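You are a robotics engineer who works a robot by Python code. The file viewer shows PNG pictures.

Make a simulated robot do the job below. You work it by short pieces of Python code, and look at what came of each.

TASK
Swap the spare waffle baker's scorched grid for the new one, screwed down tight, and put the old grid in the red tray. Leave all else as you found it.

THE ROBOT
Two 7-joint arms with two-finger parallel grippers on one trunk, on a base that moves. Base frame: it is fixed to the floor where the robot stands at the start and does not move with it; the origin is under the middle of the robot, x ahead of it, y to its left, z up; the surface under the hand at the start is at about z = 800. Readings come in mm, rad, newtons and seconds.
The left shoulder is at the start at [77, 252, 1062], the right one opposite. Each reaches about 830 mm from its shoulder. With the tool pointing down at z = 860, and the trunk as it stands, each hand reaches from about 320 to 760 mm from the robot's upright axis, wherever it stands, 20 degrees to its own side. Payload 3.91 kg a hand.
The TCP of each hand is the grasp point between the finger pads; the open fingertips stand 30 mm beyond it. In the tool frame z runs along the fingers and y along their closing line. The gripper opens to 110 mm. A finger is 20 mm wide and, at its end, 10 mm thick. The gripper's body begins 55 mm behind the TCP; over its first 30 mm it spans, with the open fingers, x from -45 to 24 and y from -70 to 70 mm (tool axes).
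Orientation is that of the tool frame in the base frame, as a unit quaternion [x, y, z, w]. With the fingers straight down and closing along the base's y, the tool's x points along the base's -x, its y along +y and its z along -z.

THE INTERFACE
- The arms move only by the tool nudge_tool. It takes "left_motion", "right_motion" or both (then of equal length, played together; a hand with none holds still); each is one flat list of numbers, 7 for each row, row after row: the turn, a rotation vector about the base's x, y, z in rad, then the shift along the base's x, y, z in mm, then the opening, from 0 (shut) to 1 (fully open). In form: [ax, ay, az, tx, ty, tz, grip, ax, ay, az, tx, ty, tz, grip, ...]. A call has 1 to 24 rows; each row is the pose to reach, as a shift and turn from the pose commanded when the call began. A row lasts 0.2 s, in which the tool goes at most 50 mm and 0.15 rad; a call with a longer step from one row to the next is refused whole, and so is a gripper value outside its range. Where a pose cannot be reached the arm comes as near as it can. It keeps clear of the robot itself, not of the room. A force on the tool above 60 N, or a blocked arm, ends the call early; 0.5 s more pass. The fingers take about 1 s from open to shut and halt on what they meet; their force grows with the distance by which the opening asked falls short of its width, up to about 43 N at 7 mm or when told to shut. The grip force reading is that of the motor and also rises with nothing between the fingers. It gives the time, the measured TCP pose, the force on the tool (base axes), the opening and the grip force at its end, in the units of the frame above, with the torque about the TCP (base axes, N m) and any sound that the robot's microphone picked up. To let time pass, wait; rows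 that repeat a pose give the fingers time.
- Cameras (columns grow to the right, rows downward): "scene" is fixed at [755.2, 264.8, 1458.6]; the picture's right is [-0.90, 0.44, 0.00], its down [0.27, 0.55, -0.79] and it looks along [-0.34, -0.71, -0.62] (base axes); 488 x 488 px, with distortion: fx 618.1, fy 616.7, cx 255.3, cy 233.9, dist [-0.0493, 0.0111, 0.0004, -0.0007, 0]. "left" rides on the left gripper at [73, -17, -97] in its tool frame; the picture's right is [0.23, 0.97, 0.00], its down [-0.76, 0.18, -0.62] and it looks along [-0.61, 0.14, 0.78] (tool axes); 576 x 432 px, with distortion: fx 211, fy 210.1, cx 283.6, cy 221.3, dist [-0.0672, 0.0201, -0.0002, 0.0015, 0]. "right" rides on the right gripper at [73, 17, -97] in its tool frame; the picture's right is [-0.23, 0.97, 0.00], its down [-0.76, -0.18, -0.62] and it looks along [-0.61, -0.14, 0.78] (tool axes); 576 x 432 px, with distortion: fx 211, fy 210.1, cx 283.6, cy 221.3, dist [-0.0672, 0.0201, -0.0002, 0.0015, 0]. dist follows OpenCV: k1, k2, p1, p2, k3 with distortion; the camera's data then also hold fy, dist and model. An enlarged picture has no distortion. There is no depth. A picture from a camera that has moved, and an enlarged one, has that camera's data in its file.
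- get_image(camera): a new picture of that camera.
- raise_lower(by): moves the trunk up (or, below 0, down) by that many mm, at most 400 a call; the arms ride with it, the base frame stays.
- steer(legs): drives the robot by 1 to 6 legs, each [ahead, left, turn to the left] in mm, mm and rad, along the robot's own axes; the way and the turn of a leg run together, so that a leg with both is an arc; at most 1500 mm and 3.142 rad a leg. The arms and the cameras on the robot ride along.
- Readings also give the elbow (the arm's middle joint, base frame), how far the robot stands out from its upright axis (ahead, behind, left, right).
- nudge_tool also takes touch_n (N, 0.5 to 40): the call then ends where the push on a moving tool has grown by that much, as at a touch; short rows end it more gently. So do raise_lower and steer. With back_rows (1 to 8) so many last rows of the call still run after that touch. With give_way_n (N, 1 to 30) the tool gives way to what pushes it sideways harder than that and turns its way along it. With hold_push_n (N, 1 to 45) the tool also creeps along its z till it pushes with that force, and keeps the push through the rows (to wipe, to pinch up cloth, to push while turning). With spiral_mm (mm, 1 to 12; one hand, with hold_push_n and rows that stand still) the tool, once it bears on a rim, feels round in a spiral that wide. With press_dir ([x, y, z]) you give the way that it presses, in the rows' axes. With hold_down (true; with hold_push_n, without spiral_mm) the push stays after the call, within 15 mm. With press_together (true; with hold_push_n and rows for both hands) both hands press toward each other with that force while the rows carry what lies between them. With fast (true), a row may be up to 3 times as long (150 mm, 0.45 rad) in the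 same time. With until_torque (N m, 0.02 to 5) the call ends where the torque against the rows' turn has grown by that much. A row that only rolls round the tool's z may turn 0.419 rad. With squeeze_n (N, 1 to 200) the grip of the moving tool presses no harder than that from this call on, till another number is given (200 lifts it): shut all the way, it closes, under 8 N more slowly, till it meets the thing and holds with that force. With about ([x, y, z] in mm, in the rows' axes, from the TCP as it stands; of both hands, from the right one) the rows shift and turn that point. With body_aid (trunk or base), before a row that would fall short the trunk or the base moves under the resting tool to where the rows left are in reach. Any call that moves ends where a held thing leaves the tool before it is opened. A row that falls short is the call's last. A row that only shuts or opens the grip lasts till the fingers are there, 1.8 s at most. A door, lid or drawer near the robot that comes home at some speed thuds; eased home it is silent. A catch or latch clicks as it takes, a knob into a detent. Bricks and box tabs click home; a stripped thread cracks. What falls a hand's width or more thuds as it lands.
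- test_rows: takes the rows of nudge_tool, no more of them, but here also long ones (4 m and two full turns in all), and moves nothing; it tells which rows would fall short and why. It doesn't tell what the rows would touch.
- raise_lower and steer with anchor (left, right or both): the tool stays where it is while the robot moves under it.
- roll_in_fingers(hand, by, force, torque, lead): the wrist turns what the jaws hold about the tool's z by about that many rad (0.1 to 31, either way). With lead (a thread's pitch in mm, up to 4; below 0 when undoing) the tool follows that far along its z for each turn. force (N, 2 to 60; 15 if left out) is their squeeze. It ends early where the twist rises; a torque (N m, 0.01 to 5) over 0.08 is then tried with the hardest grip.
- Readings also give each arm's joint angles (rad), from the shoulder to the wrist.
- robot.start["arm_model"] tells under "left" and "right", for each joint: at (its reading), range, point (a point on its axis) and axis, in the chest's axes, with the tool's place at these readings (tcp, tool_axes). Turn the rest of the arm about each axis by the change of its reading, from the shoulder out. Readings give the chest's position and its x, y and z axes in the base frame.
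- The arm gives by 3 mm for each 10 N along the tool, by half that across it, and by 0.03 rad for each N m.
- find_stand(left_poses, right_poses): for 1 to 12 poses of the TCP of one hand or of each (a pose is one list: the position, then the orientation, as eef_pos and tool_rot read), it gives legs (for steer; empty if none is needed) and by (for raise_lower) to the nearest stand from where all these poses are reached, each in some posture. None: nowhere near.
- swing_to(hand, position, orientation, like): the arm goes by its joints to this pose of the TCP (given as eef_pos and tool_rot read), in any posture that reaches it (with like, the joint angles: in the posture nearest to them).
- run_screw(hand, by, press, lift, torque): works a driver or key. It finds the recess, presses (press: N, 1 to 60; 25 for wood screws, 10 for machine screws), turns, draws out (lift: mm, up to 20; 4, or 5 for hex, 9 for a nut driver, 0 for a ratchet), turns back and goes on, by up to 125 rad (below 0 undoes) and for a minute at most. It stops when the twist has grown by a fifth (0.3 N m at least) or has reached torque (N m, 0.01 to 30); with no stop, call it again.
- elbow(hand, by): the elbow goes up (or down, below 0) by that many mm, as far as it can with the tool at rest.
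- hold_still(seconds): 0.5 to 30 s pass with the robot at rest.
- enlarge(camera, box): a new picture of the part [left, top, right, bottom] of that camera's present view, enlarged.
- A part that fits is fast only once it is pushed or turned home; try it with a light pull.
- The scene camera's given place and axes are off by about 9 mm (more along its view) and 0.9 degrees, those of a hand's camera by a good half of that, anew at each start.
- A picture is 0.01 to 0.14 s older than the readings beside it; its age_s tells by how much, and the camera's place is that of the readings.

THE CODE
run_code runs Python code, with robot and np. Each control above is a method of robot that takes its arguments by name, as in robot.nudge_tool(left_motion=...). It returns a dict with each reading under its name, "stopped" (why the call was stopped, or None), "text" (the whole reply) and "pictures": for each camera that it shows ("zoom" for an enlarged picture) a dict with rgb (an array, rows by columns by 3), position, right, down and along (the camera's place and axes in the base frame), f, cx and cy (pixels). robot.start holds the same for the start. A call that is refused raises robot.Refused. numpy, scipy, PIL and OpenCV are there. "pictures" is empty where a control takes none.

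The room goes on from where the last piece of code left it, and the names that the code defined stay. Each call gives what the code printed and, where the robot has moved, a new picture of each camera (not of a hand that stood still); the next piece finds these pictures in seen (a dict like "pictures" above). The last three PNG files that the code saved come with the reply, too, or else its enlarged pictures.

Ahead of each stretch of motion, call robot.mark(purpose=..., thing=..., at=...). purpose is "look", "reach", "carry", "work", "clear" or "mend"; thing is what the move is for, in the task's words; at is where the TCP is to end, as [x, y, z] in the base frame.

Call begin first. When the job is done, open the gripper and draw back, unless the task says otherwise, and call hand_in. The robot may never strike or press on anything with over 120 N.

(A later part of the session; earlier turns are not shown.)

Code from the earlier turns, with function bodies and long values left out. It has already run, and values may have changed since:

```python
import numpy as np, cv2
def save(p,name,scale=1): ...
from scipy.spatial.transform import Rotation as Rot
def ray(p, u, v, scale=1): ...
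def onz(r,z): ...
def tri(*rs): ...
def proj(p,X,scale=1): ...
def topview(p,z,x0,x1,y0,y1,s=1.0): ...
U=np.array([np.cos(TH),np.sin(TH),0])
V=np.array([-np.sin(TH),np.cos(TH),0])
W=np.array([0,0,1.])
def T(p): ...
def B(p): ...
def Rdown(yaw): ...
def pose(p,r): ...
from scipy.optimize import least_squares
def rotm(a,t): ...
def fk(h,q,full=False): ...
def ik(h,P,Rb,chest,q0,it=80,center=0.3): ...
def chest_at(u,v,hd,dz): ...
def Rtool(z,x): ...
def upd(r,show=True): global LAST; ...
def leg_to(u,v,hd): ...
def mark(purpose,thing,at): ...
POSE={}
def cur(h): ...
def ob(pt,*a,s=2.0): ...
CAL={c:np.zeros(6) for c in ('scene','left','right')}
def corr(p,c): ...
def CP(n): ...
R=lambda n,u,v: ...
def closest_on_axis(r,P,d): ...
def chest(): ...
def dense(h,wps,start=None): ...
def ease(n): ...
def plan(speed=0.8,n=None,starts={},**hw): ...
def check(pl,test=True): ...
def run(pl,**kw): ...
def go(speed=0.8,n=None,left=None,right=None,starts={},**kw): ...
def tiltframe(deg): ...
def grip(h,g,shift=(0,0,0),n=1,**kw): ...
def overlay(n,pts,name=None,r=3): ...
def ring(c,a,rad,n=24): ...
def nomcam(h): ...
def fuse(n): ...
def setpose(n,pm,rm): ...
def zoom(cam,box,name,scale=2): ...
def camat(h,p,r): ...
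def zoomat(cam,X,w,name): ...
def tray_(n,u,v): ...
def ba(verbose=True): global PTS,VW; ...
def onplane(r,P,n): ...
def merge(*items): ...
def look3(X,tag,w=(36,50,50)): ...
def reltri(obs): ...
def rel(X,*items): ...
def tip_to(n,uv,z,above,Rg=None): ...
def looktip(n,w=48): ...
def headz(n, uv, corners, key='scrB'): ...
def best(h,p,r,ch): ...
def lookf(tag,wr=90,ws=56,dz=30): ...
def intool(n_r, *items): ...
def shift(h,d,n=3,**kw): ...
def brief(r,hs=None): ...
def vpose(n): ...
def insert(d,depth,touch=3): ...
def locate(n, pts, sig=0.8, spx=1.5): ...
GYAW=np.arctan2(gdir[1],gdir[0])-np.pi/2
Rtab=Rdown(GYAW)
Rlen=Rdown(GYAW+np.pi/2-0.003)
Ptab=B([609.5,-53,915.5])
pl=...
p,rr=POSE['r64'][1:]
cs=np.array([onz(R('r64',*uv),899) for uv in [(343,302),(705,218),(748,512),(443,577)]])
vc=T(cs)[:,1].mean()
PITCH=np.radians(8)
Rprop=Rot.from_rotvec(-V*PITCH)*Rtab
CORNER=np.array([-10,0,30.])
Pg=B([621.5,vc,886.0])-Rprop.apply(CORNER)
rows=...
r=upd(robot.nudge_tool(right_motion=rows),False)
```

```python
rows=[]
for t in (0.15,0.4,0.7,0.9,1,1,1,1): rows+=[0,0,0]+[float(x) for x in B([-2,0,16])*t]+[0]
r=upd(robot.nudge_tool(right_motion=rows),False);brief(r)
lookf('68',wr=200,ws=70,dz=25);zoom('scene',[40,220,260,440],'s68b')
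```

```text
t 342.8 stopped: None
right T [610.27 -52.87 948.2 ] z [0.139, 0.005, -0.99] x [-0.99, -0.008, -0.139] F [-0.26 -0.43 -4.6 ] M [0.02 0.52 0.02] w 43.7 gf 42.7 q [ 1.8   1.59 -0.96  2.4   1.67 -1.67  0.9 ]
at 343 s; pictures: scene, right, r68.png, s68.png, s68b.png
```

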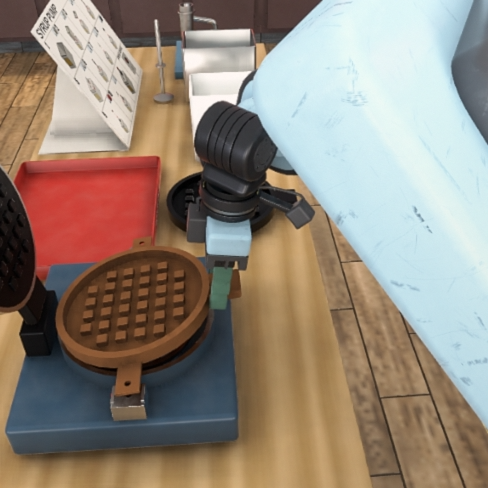

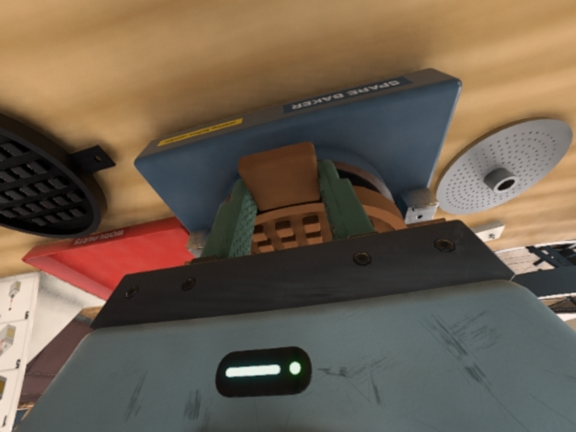

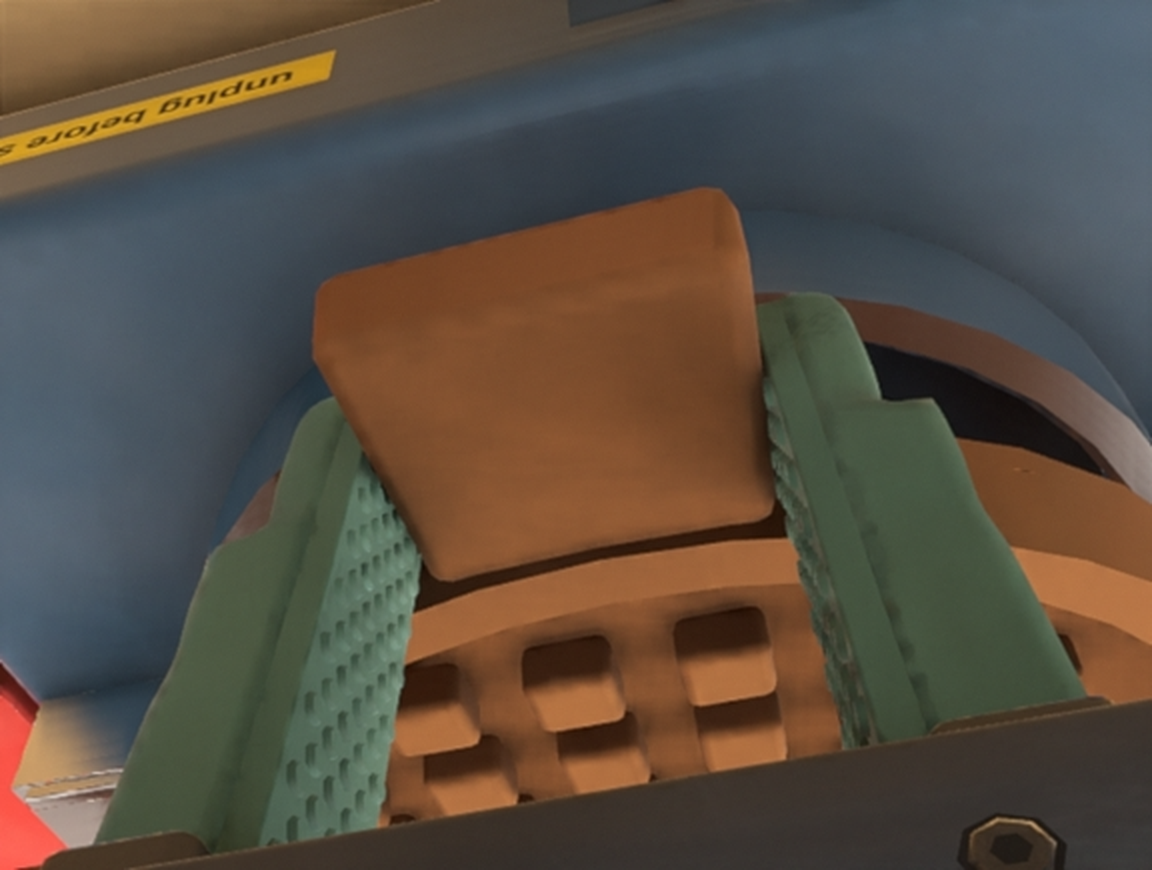

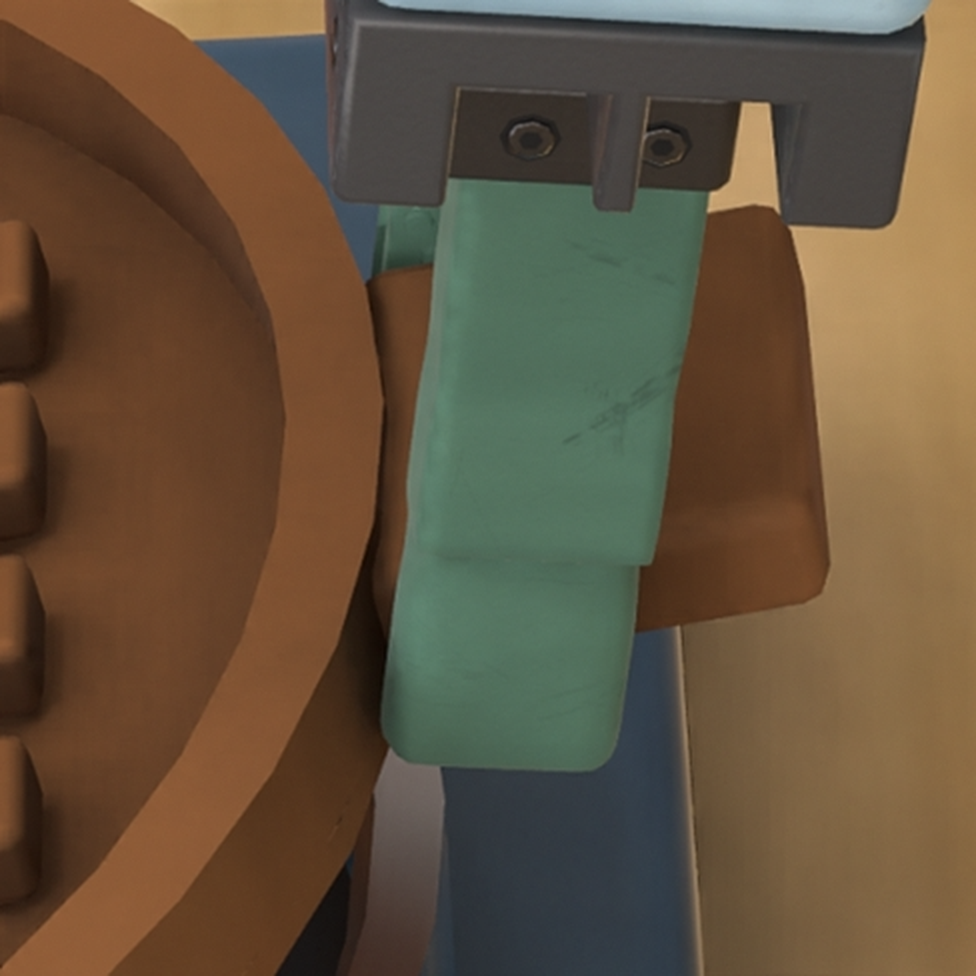

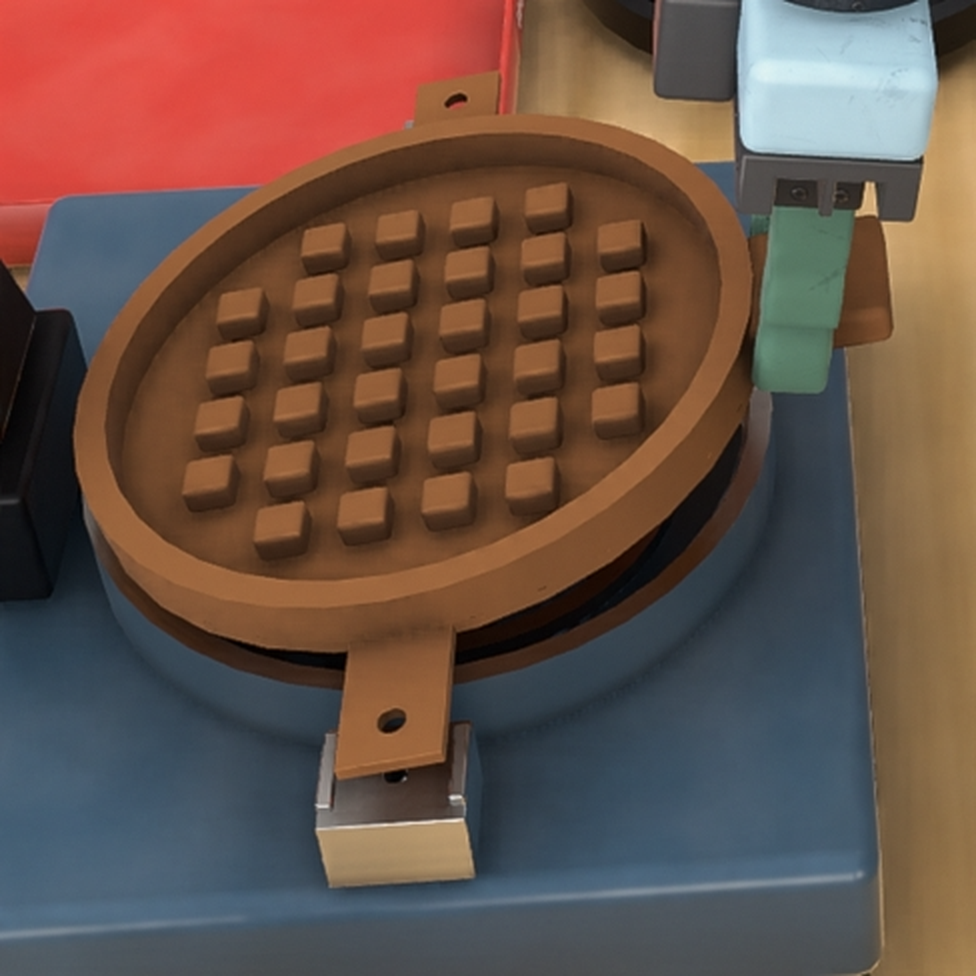

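```python
Xb=onz(R('z1',198,503),846);print('hinge front-left bottom',T(Xb))
print('top',closest_on_axis(R('z1',175,421),Xb,W))
zt=846+closest_on_axis(R('z1',175,421),Xb,W)[0]
print('front-right top',T(onz(R('z1',213,263),zt)),T(tri(R('z1',213,263),R('r3',829,523))[0]),'arm foot',T(onz(R('z1',150,386),zt)))
# lid: fit a tilted circle to its rim in two views
edge=[('sL',(0,85)),('sL',(60,160)),('sL',(110,260)),('sL',(140,380)),('sL',(146,470)),('sL',(130,555)),('sL',(90,612)),('sL',(40,627)),('r3',(1151,617)),('r3',(1050,650)),('r3',(975,715)),('r3',(935,790)),('r3',(940,865))]
def f(x):
    c=B([x[0],-52,x[1]]);n=B([-np.cos(x[2]),0,np.sin(x[2])])
    return [np.linalg.norm(onplane(R(k,*uv),c,n)-c)-100 for k,uv in edge]
s=least_squares(f,[865,1030,0.2],loss='soft_l1');print('lid centre u,z, lean',s.x,s.fun.round(1))
# 2D model of the tab swivelling between the pads
from scipy.optimize import minimize
def rot2(t): return np.array([[np.cos(t),np.sin(t)],[-np.sin(t),np.cos(t)]])
TAB=np.array([[-40,-6],[0,-6],[0,6],[-40,6]],float);FING=np.array([[-10,0],[10,0],[10,80],[-10,80]],float)
def patch(x,t):
    a,P=cv2.intersectConvexConvex((TAB@rot2(t).T+x).astype(np.float32),FING.astype(np.float32));return P[:,0].astype(float)
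def gap(x,t):
    c=rot2(t).T@(np.array([10,0])-x);e=rot2(t)@np.array([0,-9.5])+x
    return -c[0] if c[1]>-9.5 else e[0]-10
t=np.radians(8);x=np.array([10,0])+rot2(t)@np.array([0,8.])
for k in range(62):
    P=patch(x,t);Pl=(P-x)@rot2(t);t2=t+np.radians(1)
    cost=lambda y:36*np.mean(np.sqrt(((Pl@rot2(t2).T+y-P)**2).sum(1)+1e-6))+6*(y[1]-x[1])
    s_=minimize(cost,x,constraints={'type':'ineq','fun':lambda y:gap(y,t2)});x=s_.x;t=t2
    if k%6==2:print(round(np.degrees(t)),x.round(1),'cap about root',round(s_.fun/np.radians(1)),'load',round(6.3*94*np.cos(t-np.radians(8))),'area',round(cv2.contourArea(P.astype(np.float32))))
```

```text
hinge front-left bottom [834.45 -26.04 846.  ]
top (np.float64(41.21194955867325), -0.6293598361068624)
front-right top [ 835.58 -105.23  887.21] [830.73 -90.13 901.93] arm foot [845.76 -43.6  887.21]
lid centre u,z, lean [ 870.17 1043.18    0.31] [-1.4  0.6  1.  -1.1 -0.6  0.1  0.5 -1.   0.5  1.7  0.2 -0.8 -3.7]
11 [11.3  6.9] cap about root 381 load 591 area 244
17 [11.6  5.2] cap about root 371 load 585 area 249
23 [11.9  4.4] cap about root 339 load 572 area 257
29 [11.9  3.5] cap about root 369 load 553 area 268
35 [11.7  2.4] cap about root 378 load 528 area 281
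41 [11.2  1.3] cap about root 394 load 497 area 297
47 [10.4  0.1] cap about root 418 load 460 area 316
53 [ 9.6 -0.9] cap about root 454 load 419 area 344
59 [ 7.8 -2.7] cap about root 508 load 373 area 360
65 [ 5.8 -4.3] cap about root 523 load 323 area 367
at 343 s; pictures: none, as the robot has not moved
```

```python
def hoff(th): return np.interp(np.degrees(th),[0,9,20,42,60],[2,4,5.5,9,11])
def cpos(E,dirn,th,h=None):
    h=hoff(th) if h is None else h
    return E+dirn*(-197.5*np.cos(th)+h*np.sin(th))+W*(197.5*np.sin(th)+h*np.cos(th))
p,rr=POSE['r68'][1:];print(T(p+rr.apply(CORNER)))
wps=[(cpos(B([eu,-53.3,884.3]),U,np.radians(a))-rr.apply(CORNER),rr) for a,eu in ((16,818),(23,817),(30,816),(35,815.5))]
pl=plan(speed=0.22,right=wps,starts={'right':(p,rr)});check(pl,False)
t=robot.test_rows(**pl[0])['text'];print(t)
if 'every row' in t:
    r=run(pl)
    lookf('69',wr=200,ws=80,dz=25);zoom('scene',[10,150,290,430],'s69b')
```

```text
[623.92 -52.68 919.55]
right 12 rows; margin 0.12 err 0.0 [ 2.38  1.42 -1.29  2.18  1.81 -1.88  0.9 ] [ 431.94 -263.93 1091.44]
every row is in reach
t 345.5 stopped: None
right T [ 645.59  -55.57 1032.5 ] z [0.142, 0.003, -0.99] x [-0.99, -0.008, -0.142] F [-0.26 -0.43 -6.1 ] M [0.02 0.61 0.  ] w 43.7 gf 42.7 q [ 1.95  1.38 -0.81  2.18  1.77 -1.97  0.91]
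at 346 s; pictures: scene, right, r69.png, s69.png, s69b.png
```

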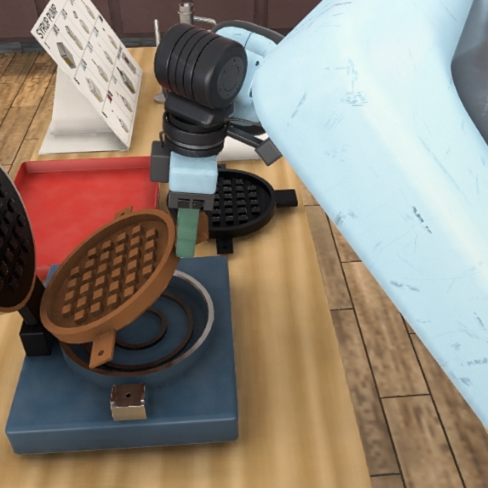

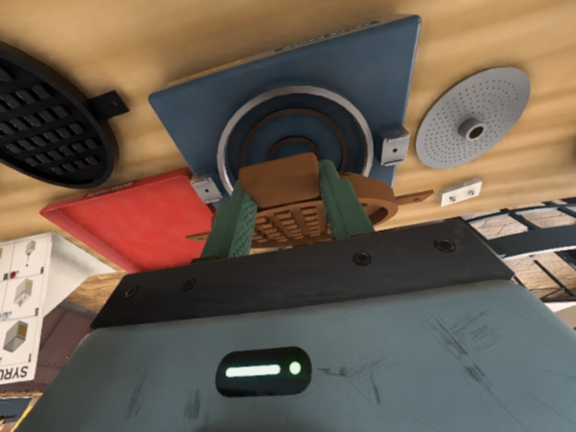

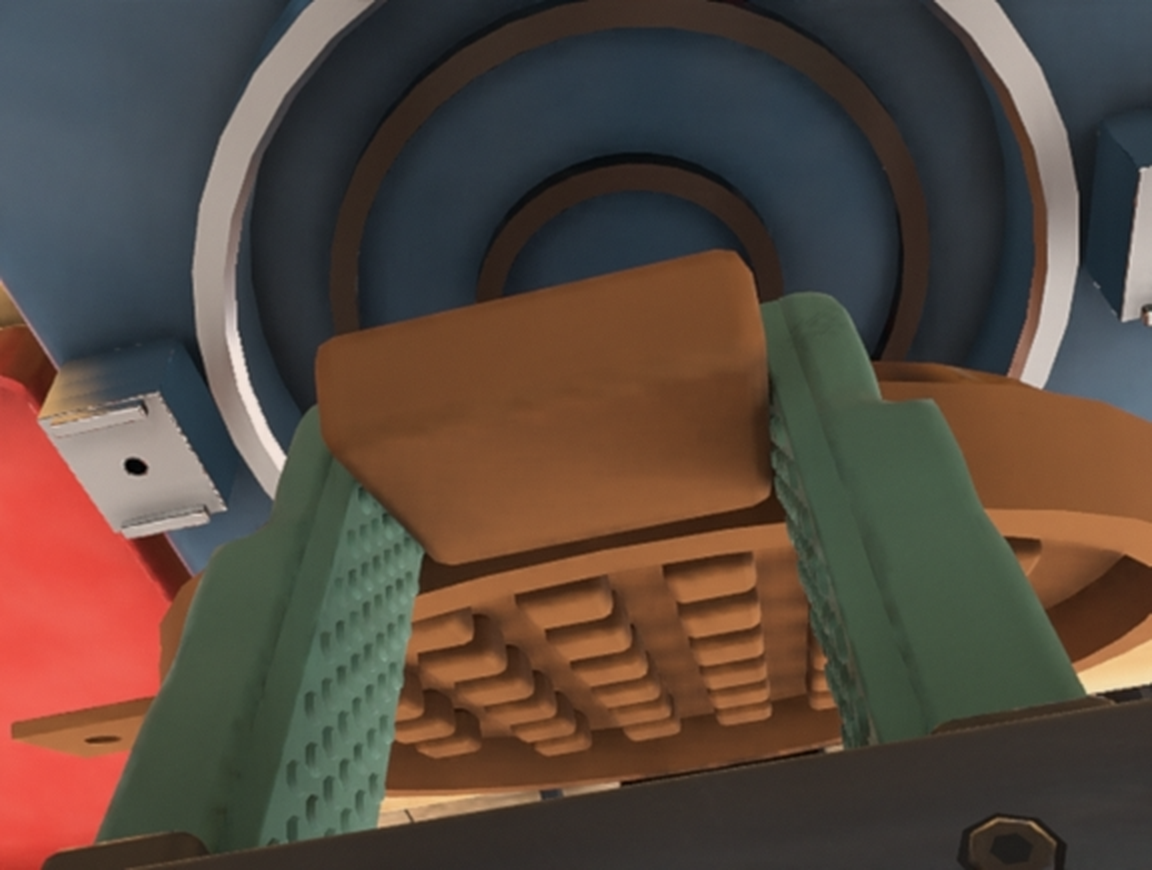

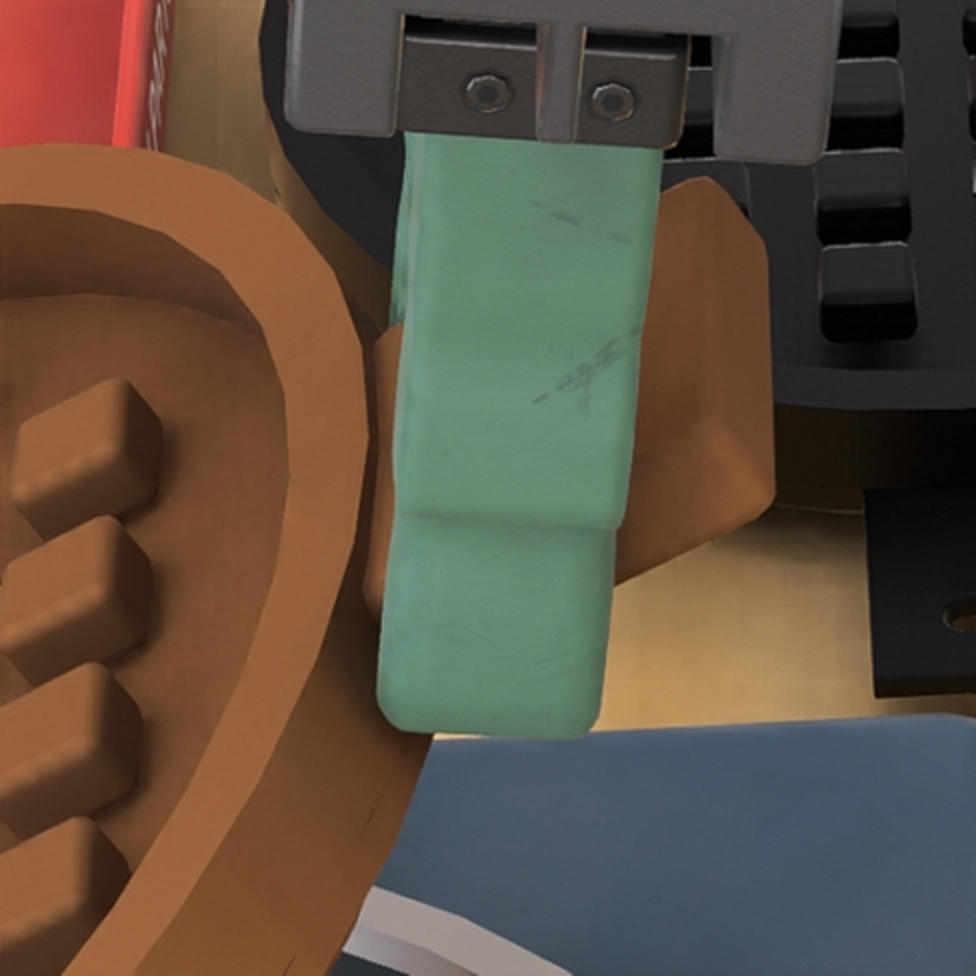

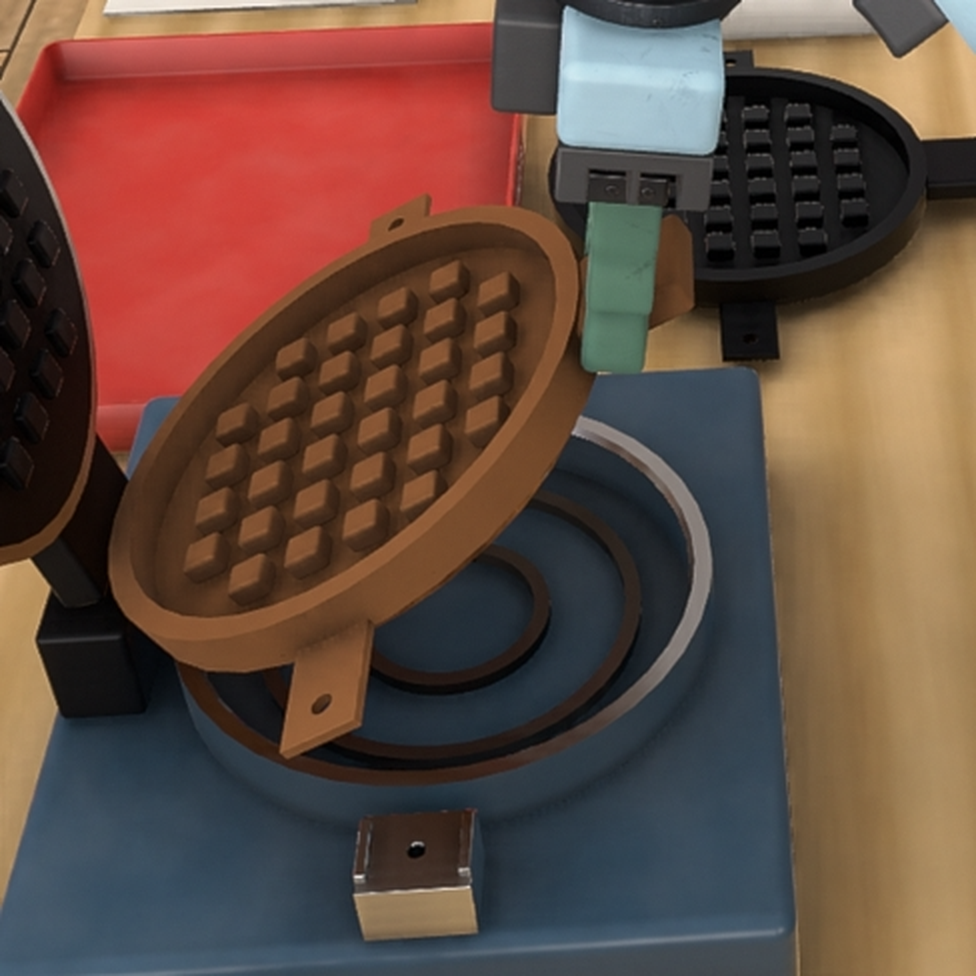

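```python
p,rr=POSE['r69'][1:]
def gridfit(obsA,obsB,p,rr):
    # ear holes lie 128 mm to either side of the hand's middle plane
    ey=rr.apply([0,1,0]);out=[]
    for l,s in ((obsA,128),(obsB,-128)):
        for o in l: out.append(onplane(R(*o),p+s*ey,ey)-s*ey)
    print([T(o) for o in out]);c=np.mean(out,0);return c
def grid_state(c,p,rr):
    C=p+rr.apply(CORNER);dirn=np.cross(rr.apply([0,1,0]),W);dirn/=np.linalg.norm(dirn)
    a=(c-C)@dirn;b=(C-c)[2];D=np.hypot(a,b);print('corner to centre',a.round(1),b.round(1),'dist',D.round(1),'angle',np.degrees(np.arctan2(b,a)).round(1));return dirn
c=gridfit([('s69b',321,704)],[('s69b',397,223),('r69',102,740)],p,rr);grid_state(c,p,rr)
ey=rr.apply([0,1,0])
e1=onplane(R('s69b',280,751),p+141*ey,ey);e2=onplane(R('s69b',358,714),p+141*ey,ey);print(T(e1-e2),np.degrees(np.arctan2(-(e1-e2)[2],T(e1-e2)[0])))
for th in (26,30):
    a=np.radians(th);n=B([np.sin(a),0,np.cos(a)]);d=B([np.cos(a),0,-np.sin(a)])
    print(th,'E',T(c+100*d-3.3*n),'rim top',T(c+100*d+14.5*n),'boss',T(c+89*d-11.3*n))
    overlay('s69b',ring(c+14.5*n,n,100,60),'g%d'%th,2)
```

```text
[array([741.34, -53.92, 955.82]), array([740.72, -53.92, 956.2 ]), array([741.75, -53.91, 955.57])]
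corner to centre 81.6 48.7 dist 95.1 angle 30.8
[ 25.73   0.23 -14.48] 29.374402052561642
26 E [829.7  -53.92 909.06] rim top [837.51 -53.92 925.06] boss [816.31 -53.92 906.69]
30 E [826.22 -53.92 903.01] rim top [835.12 -53.92 918.42] boss [812.7  -53.92 901.58]
at 346 s; pictures: g26.png, g30.png
```

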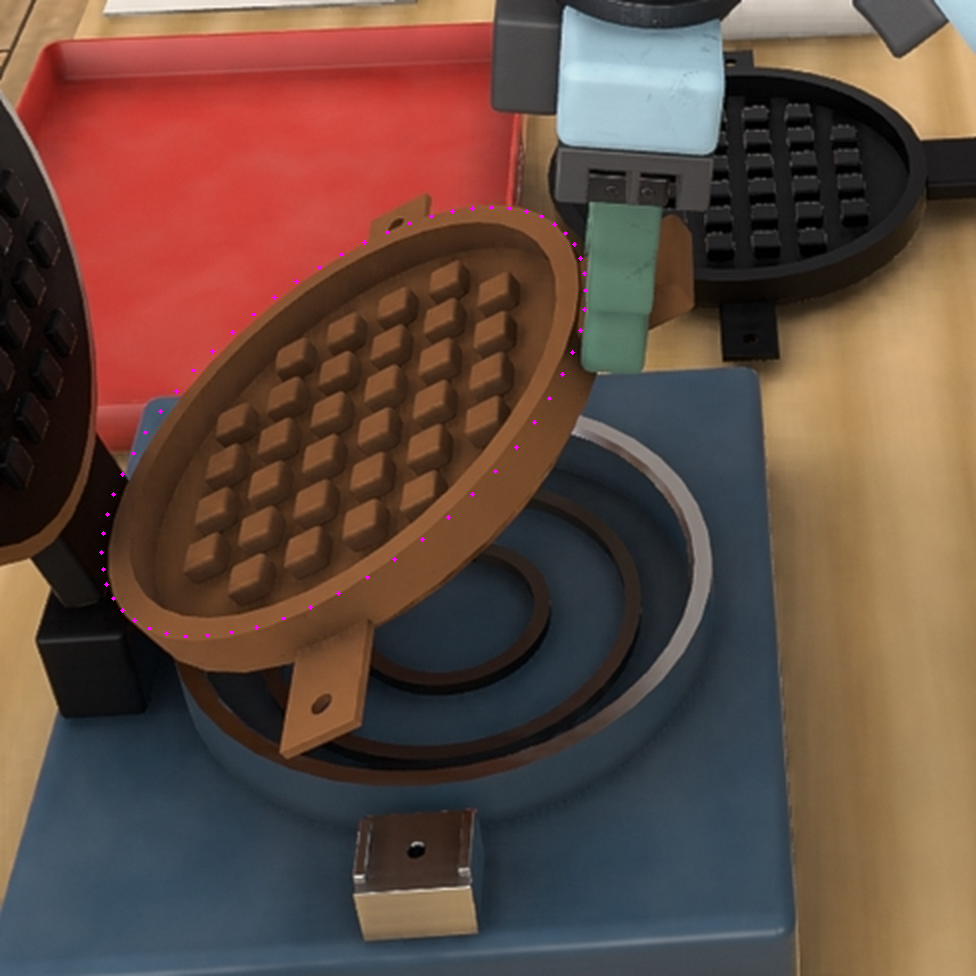

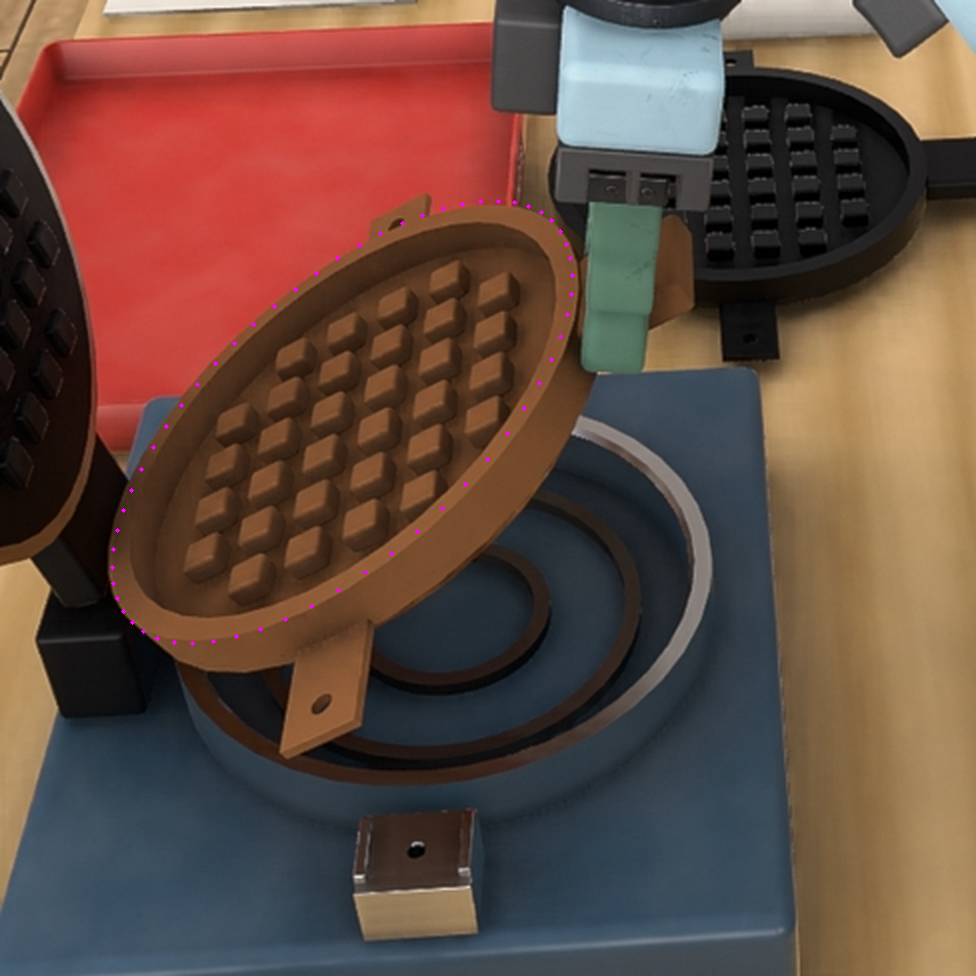

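```python
a=np.radians(29);n=B([np.sin(a),0,np.cos(a)]);d=B([np.cos(a),0,-np.sin(a)])
K0=c+89*d-11.3*n;Kt=rr.inv().apply(K0-p);print(T(K0),Kt)
def kw(K,yaw):
    r_=Rot.from_euler('z',np.radians(yaw))*rr;return (B(K)-r_.apply(Kt),r_)
wps=[kw([800,-80,904],0),kw([797,-210,905],-3),kw([830,-340,897],-22),kw([915,-412,868],-38),kw([930,-422,835],-40)]
pl=plan(speed=0.5,right=wps,starts={'right':(p,rr)});check(pl,False)
t=robot.test_rows(**pl[0])['text'];print(t)
if 'every row' in t:
    mark('carry','scorched grid to the red tray',B([775,-292,839]))
    r=run(pl)
    lookf('70',wr=260,ws=80,dz=25);zoom('scene',[0,100,200,300],'s70b')
```

```text
[813.63 -53.92 902.83] [-148.07   -0.65  152.47]
right 23 rows; margin 0.09 err 0.0 [-0.2   2.01  0.57  1.07  1.88 -1.39  0.56] [ 479.   -229.26 1158.78]
every row is in reach
t 351.2 stopped: None
right T [ 799.96 -315.46  964.7 ] z [0.11, -0.084, -0.99] x [-0.764, 0.631, -0.138] F [ 0.01 -0.85 -6.2 ] M [0.35 0.37 0.  ] w 43.7 gf 42.9 q [ 1.92  1.21 -0.9   1.07  1.19 -1.81  0.55]
at 351 s; pictures: scene, right, r70.png, s70.png, s70b.png
```

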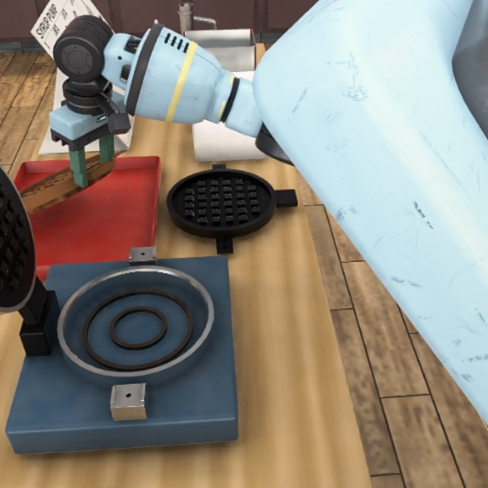

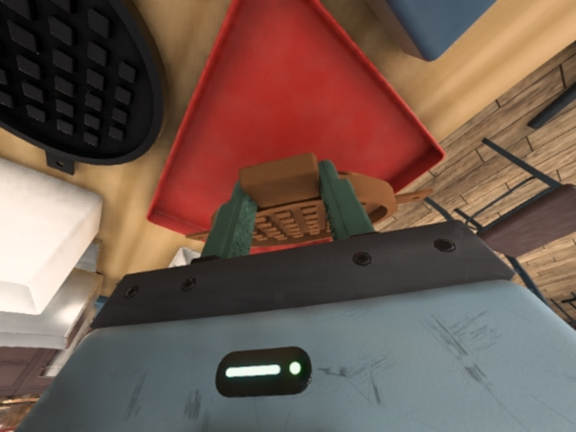

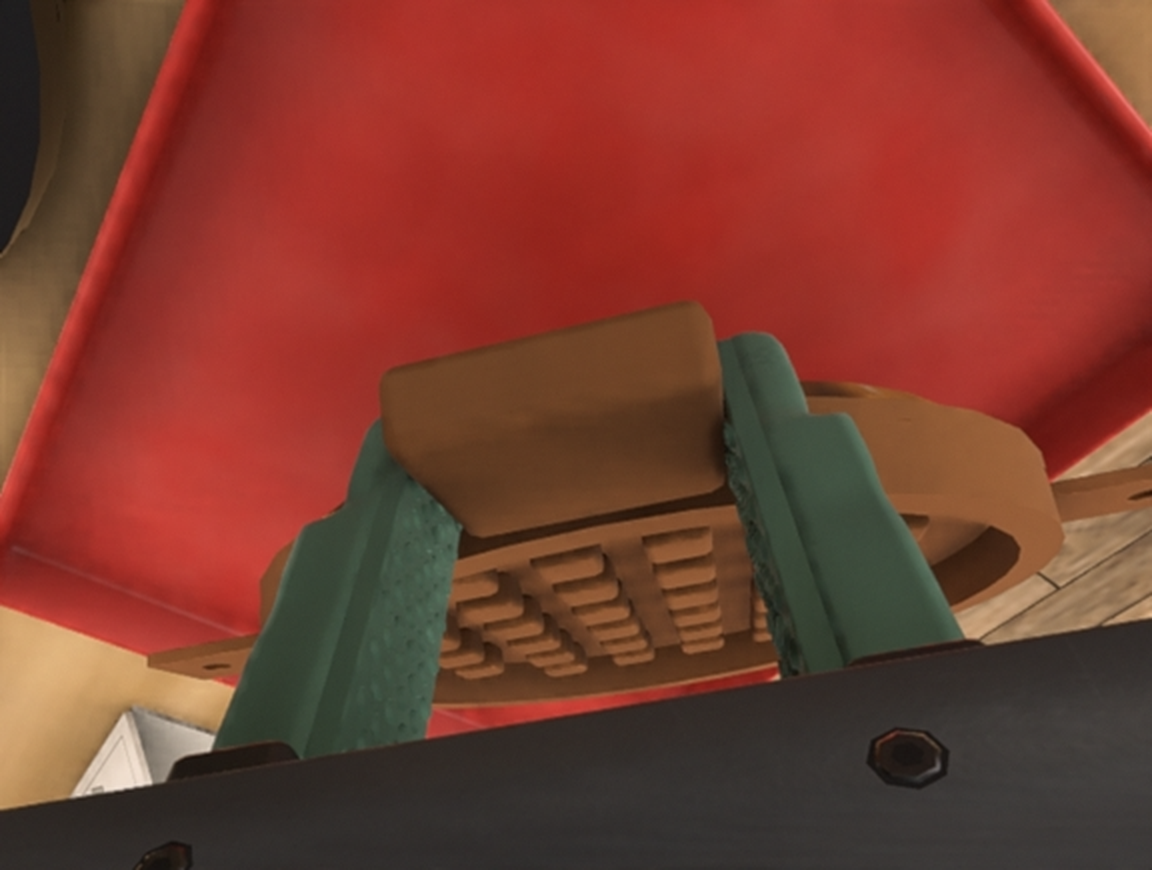

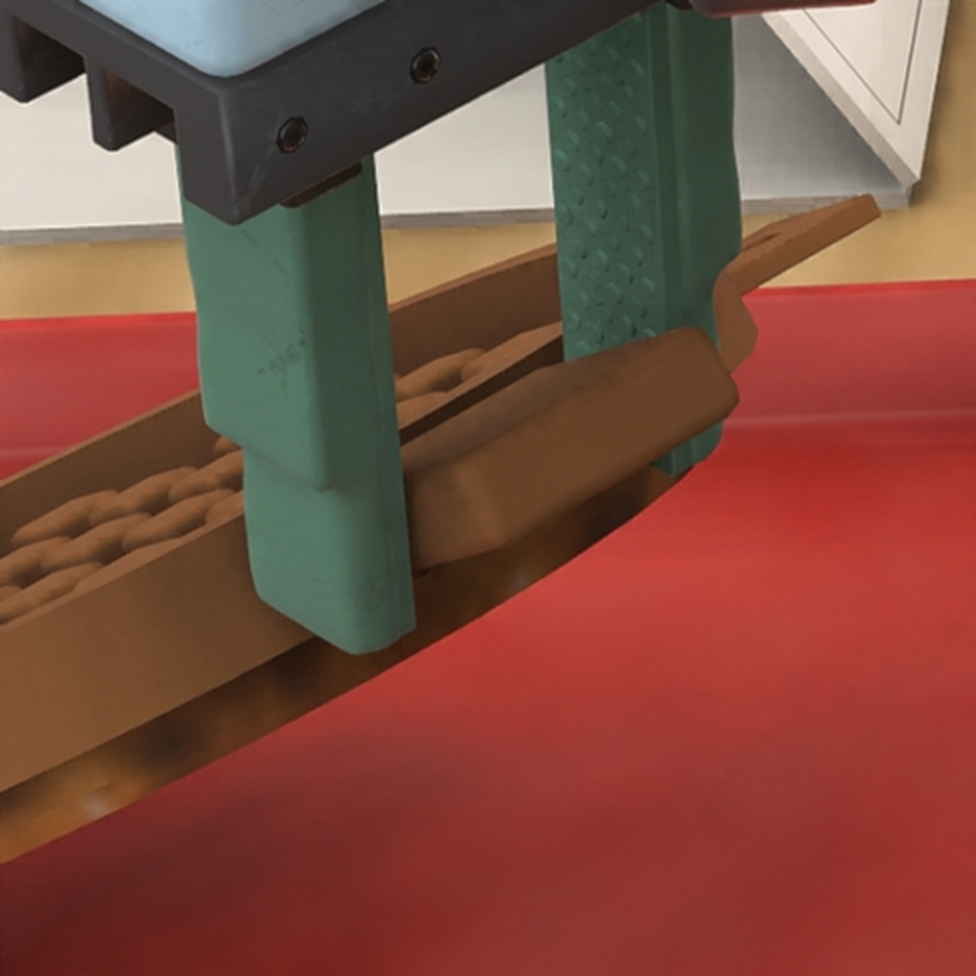

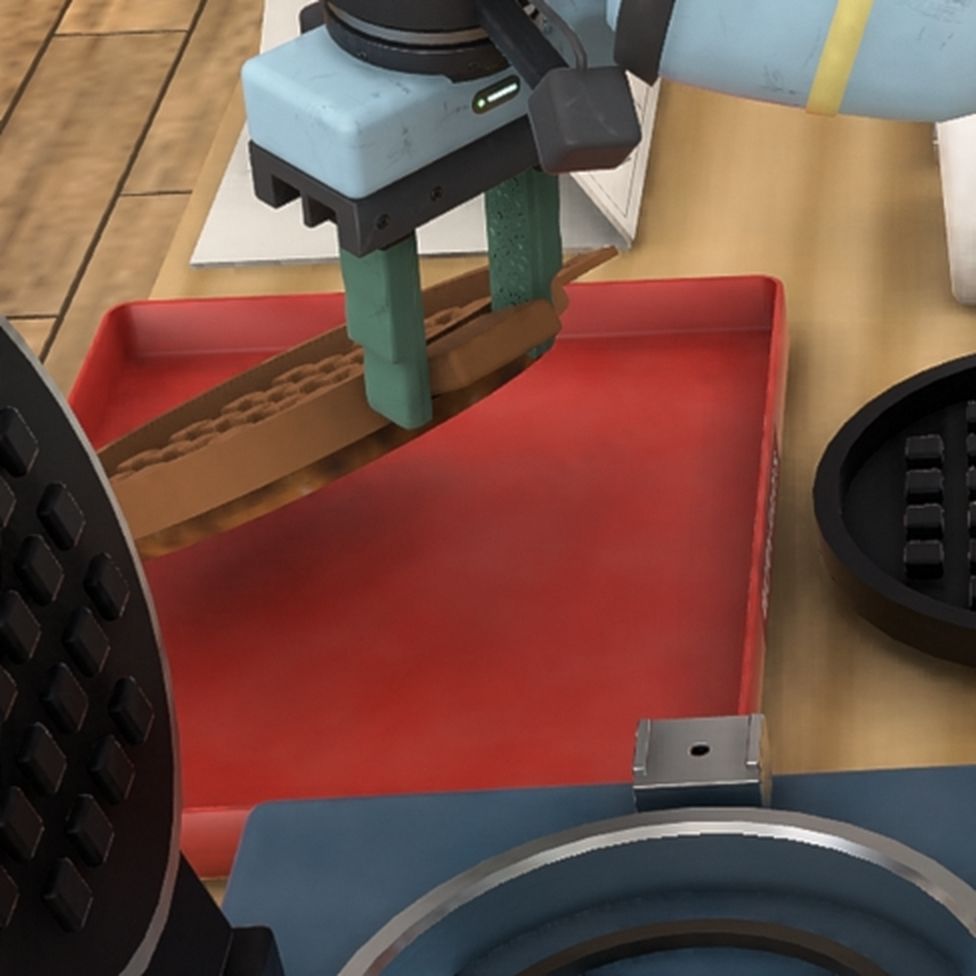

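```python
cw=corr(seen['right'],CAL['right']);print([T(onz(ray(cw,*uv),832)) for uv in [(445,155),(146,217)]])
zoom('scene',[113,376,143,406],'sPA');zoomat('scene',PTS['scrB'],30,'sPB');zoom('scene',[40,220,260,440],'sSeat')
p,rr=POSE['r70'][1:]
Qt=np.array([0,0,17.]);K=p+rr.apply(Kt);Q=p+rr.apply(Qt);dirn=(K-Q)*[1,1,0];dirn/=np.linalg.norm(dirn)
rad=np.linalg.norm(K-Q);a0=np.arcsin((Q-K)[2]/rad);print(T(K),rad,np.degrees(a0))
Kf=K.copy();Kf[2]=804
def arcwp(Kf,dirn,a): return Kf-dirn*rad*np.cos(a)+W*rad*np.sin(a)-rr.apply(Qt)
wps=[(arcwp(Kf,dirn,a0)+W*6,rr)]+[(arcwp(Kf,dirn,a0-np.radians(x)),rr) for x in (3,10,17,25)]
pl=plan(speed=0.22,right=wps,starts={'right':(p,rr)})
t=robot.test_rows(**pl[0])['text'];print(t,[T(w[0]) for w in wps])
if 'every row' in t:
    r=run(pl)
    lookf('71',wr=260,ws=80,dz=25);zoom('scene',[0,100,200,300],'s71b')
```

```text
[array([ 987.75, -226.8 ,  832.  ]), array([ 722.28, -544.63,  832.  ])]
[ 929.96 -422.27  834.09] 200.69575827345855 34.52241498584942
every row is in reach [array([ 800.75, -315.37,  940.58]), array([ 796.34, -311.71,  925.77]), array([ 787.47, -304.37,  904.14]), array([ 780.7 , -298.76,  881.26]), array([ 775.66, -294.59,  854.04])]
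t 354.3 stopped: None
right T [ 774.22 -294.19  856.2 ] z [0.126, -0.11, -0.986] x [-0.766, 0.621, -0.167] F [-0.79  0.66 -1.  ] M [-0.23 -0.31  0.11] w 43.7 gf 42.9 q [ 1.56  1.36 -0.92  1.35  1.32 -1.51  0.73]
at 354 s; pictures: scene, right, r71.png, s71.png, s71b.png
```

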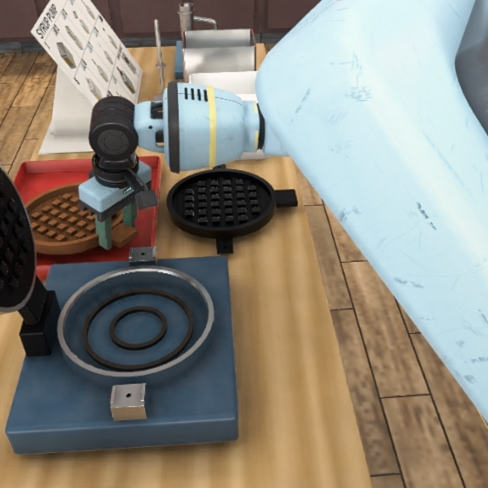

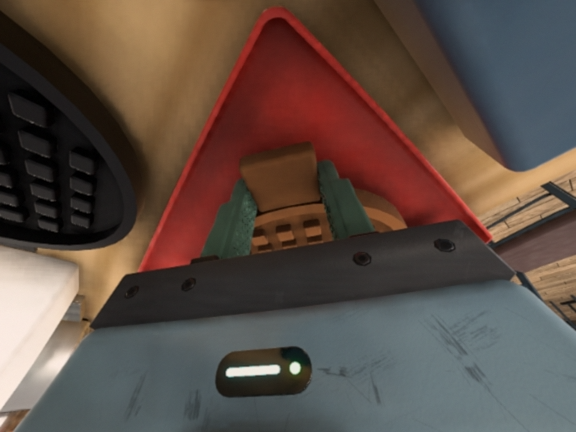

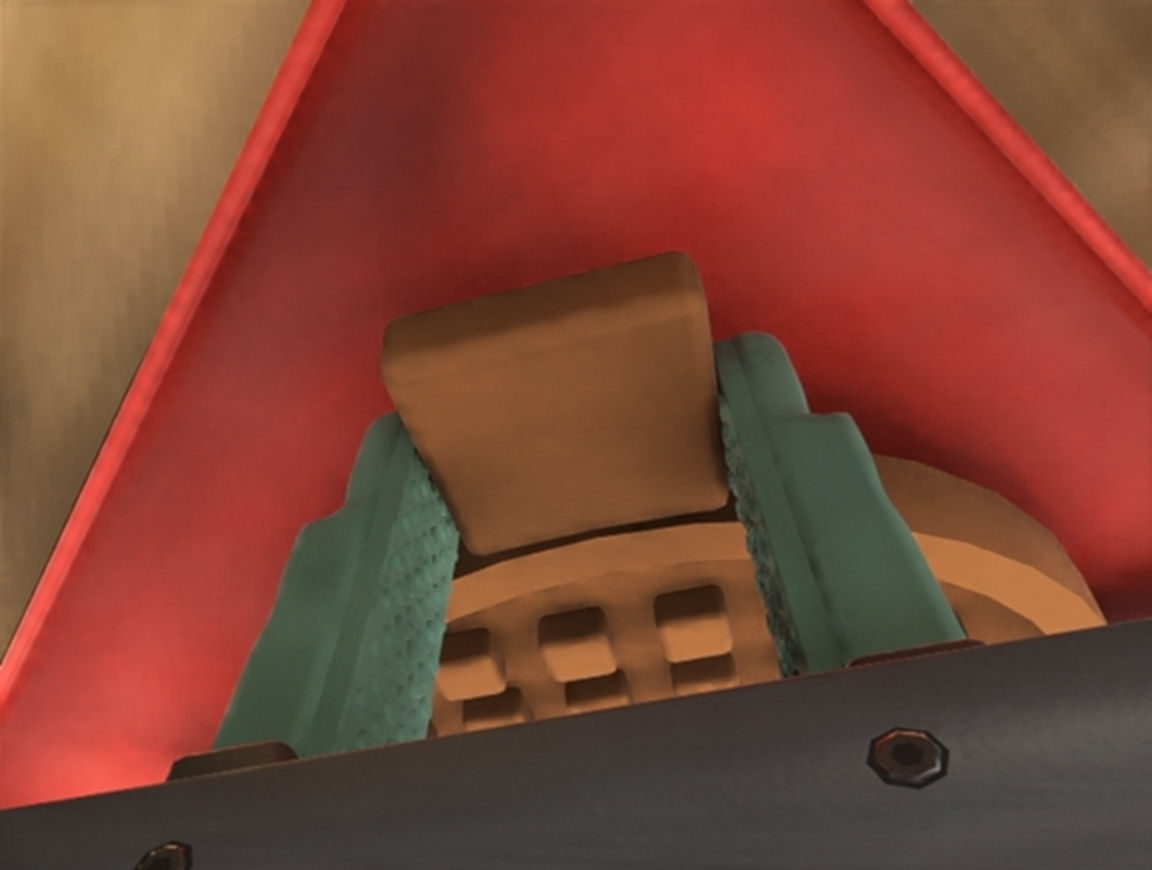

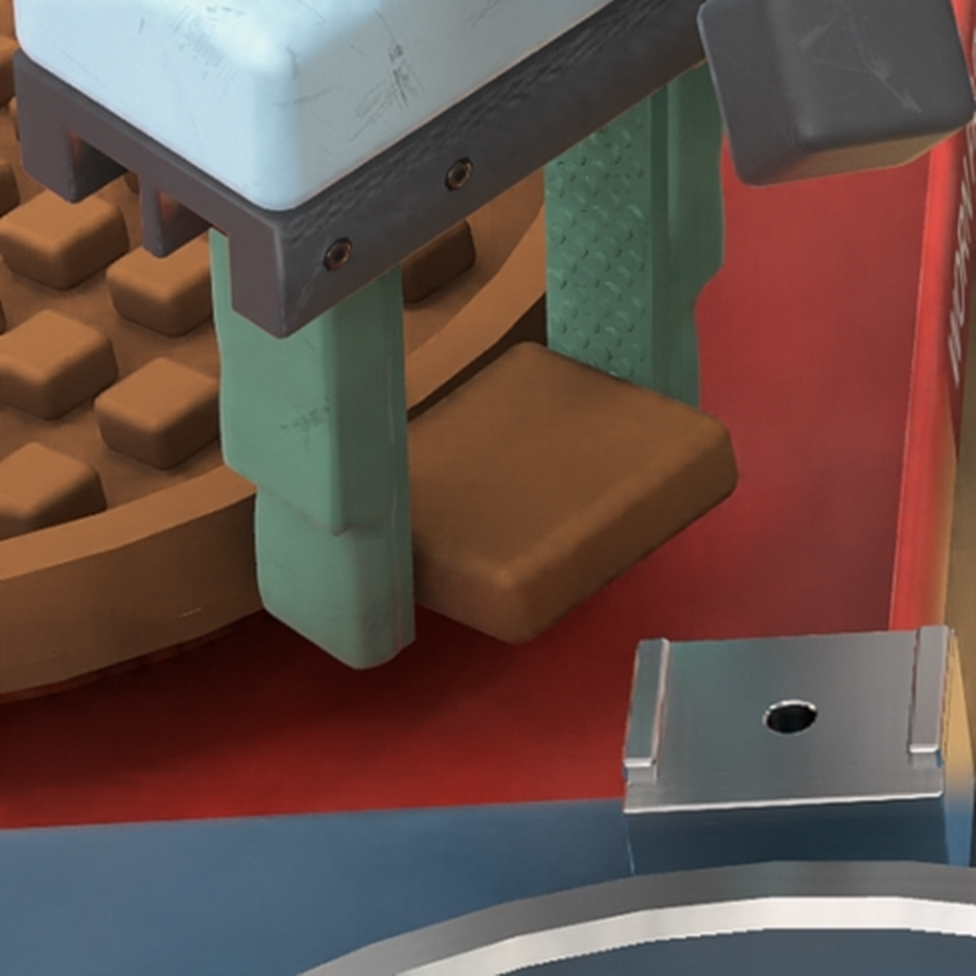

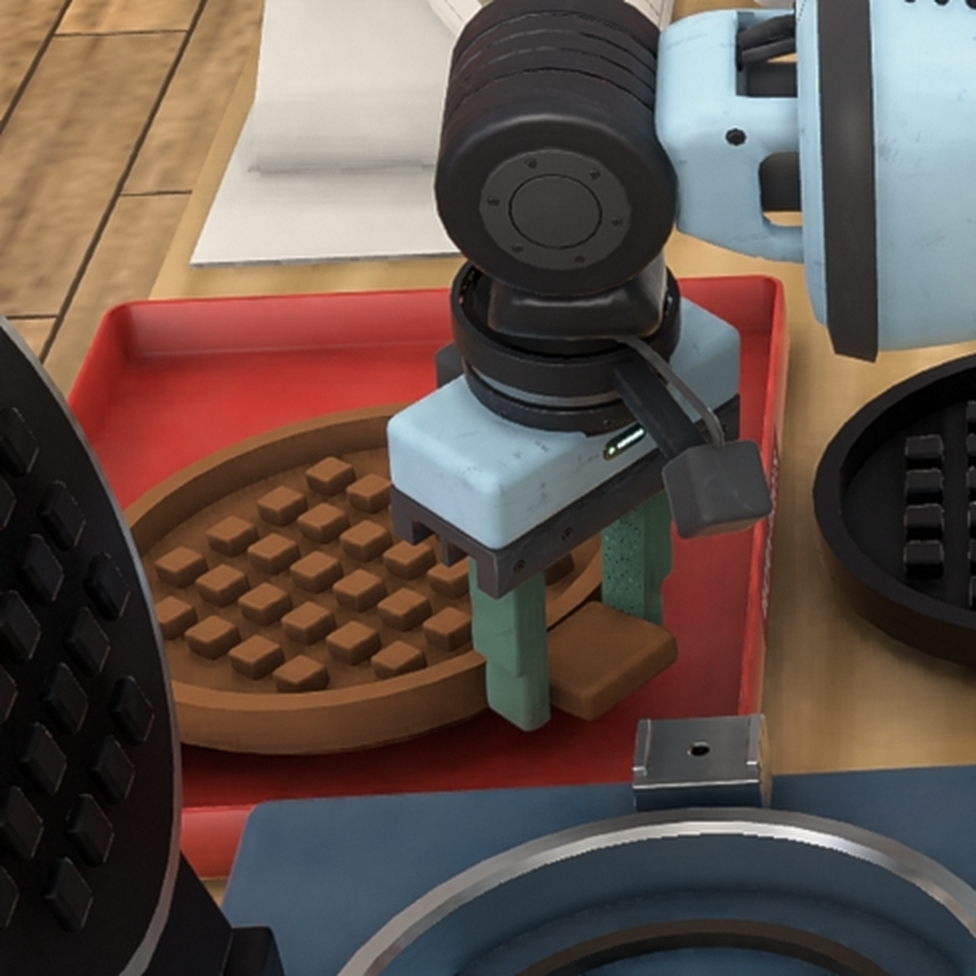

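```python
r=shift('right',-W*19-dirn*1.8,9,touch_n=5)
zoom('scene',[0,100,200,300],'s72b')
p,rr=cur('right')
if p[2]<844:
    mark('clear','scorched grid',p+W*50)
    r=grip('right',0.53)
    lookf('73',wr=260,ws=80,dz=25);zoom('scene',[0,100,200,300],'s73b')
```

```text
t 356.4 stopped: stopped in row 8 (right hand): the force on the tool changed by as much as was asked; the commanded pose now lies on the row's line, as far along as the tool got
right T [ 773.59 -294.22  843.9 ] z [0.129, -0.103, -0.986] x [-0.765, 0.622, -0.165] F [ 0.85  0.01 -2.  ] M [-0.02  0.05 -0.02] w 43.7 gf 42.6 q [ 1.52  1.37 -0.93  1.35  1.33 -1.47  0.74]
  > stopped in row 8 (right hand): the force on the tool changed by as much as was asked; the commanded pose now lies on the row's line, as far along as the tool got
t 358.5 stopped: None
right T [ 772.62 -294.49  843.2 ] z [0.105, -0.09, -0.99] x [-0.761, 0.634, -0.138] F [ 0.91 -0.4  -0.1 ] M [-0.01  0.01  0.01] w 58.6 gf 0.0 q [ 1.53  1.35 -0.92  1.32  1.34 -1.5   0.73]
at 358 s; pictures: scene, right, r73.png, s73.png, s73b.png
```

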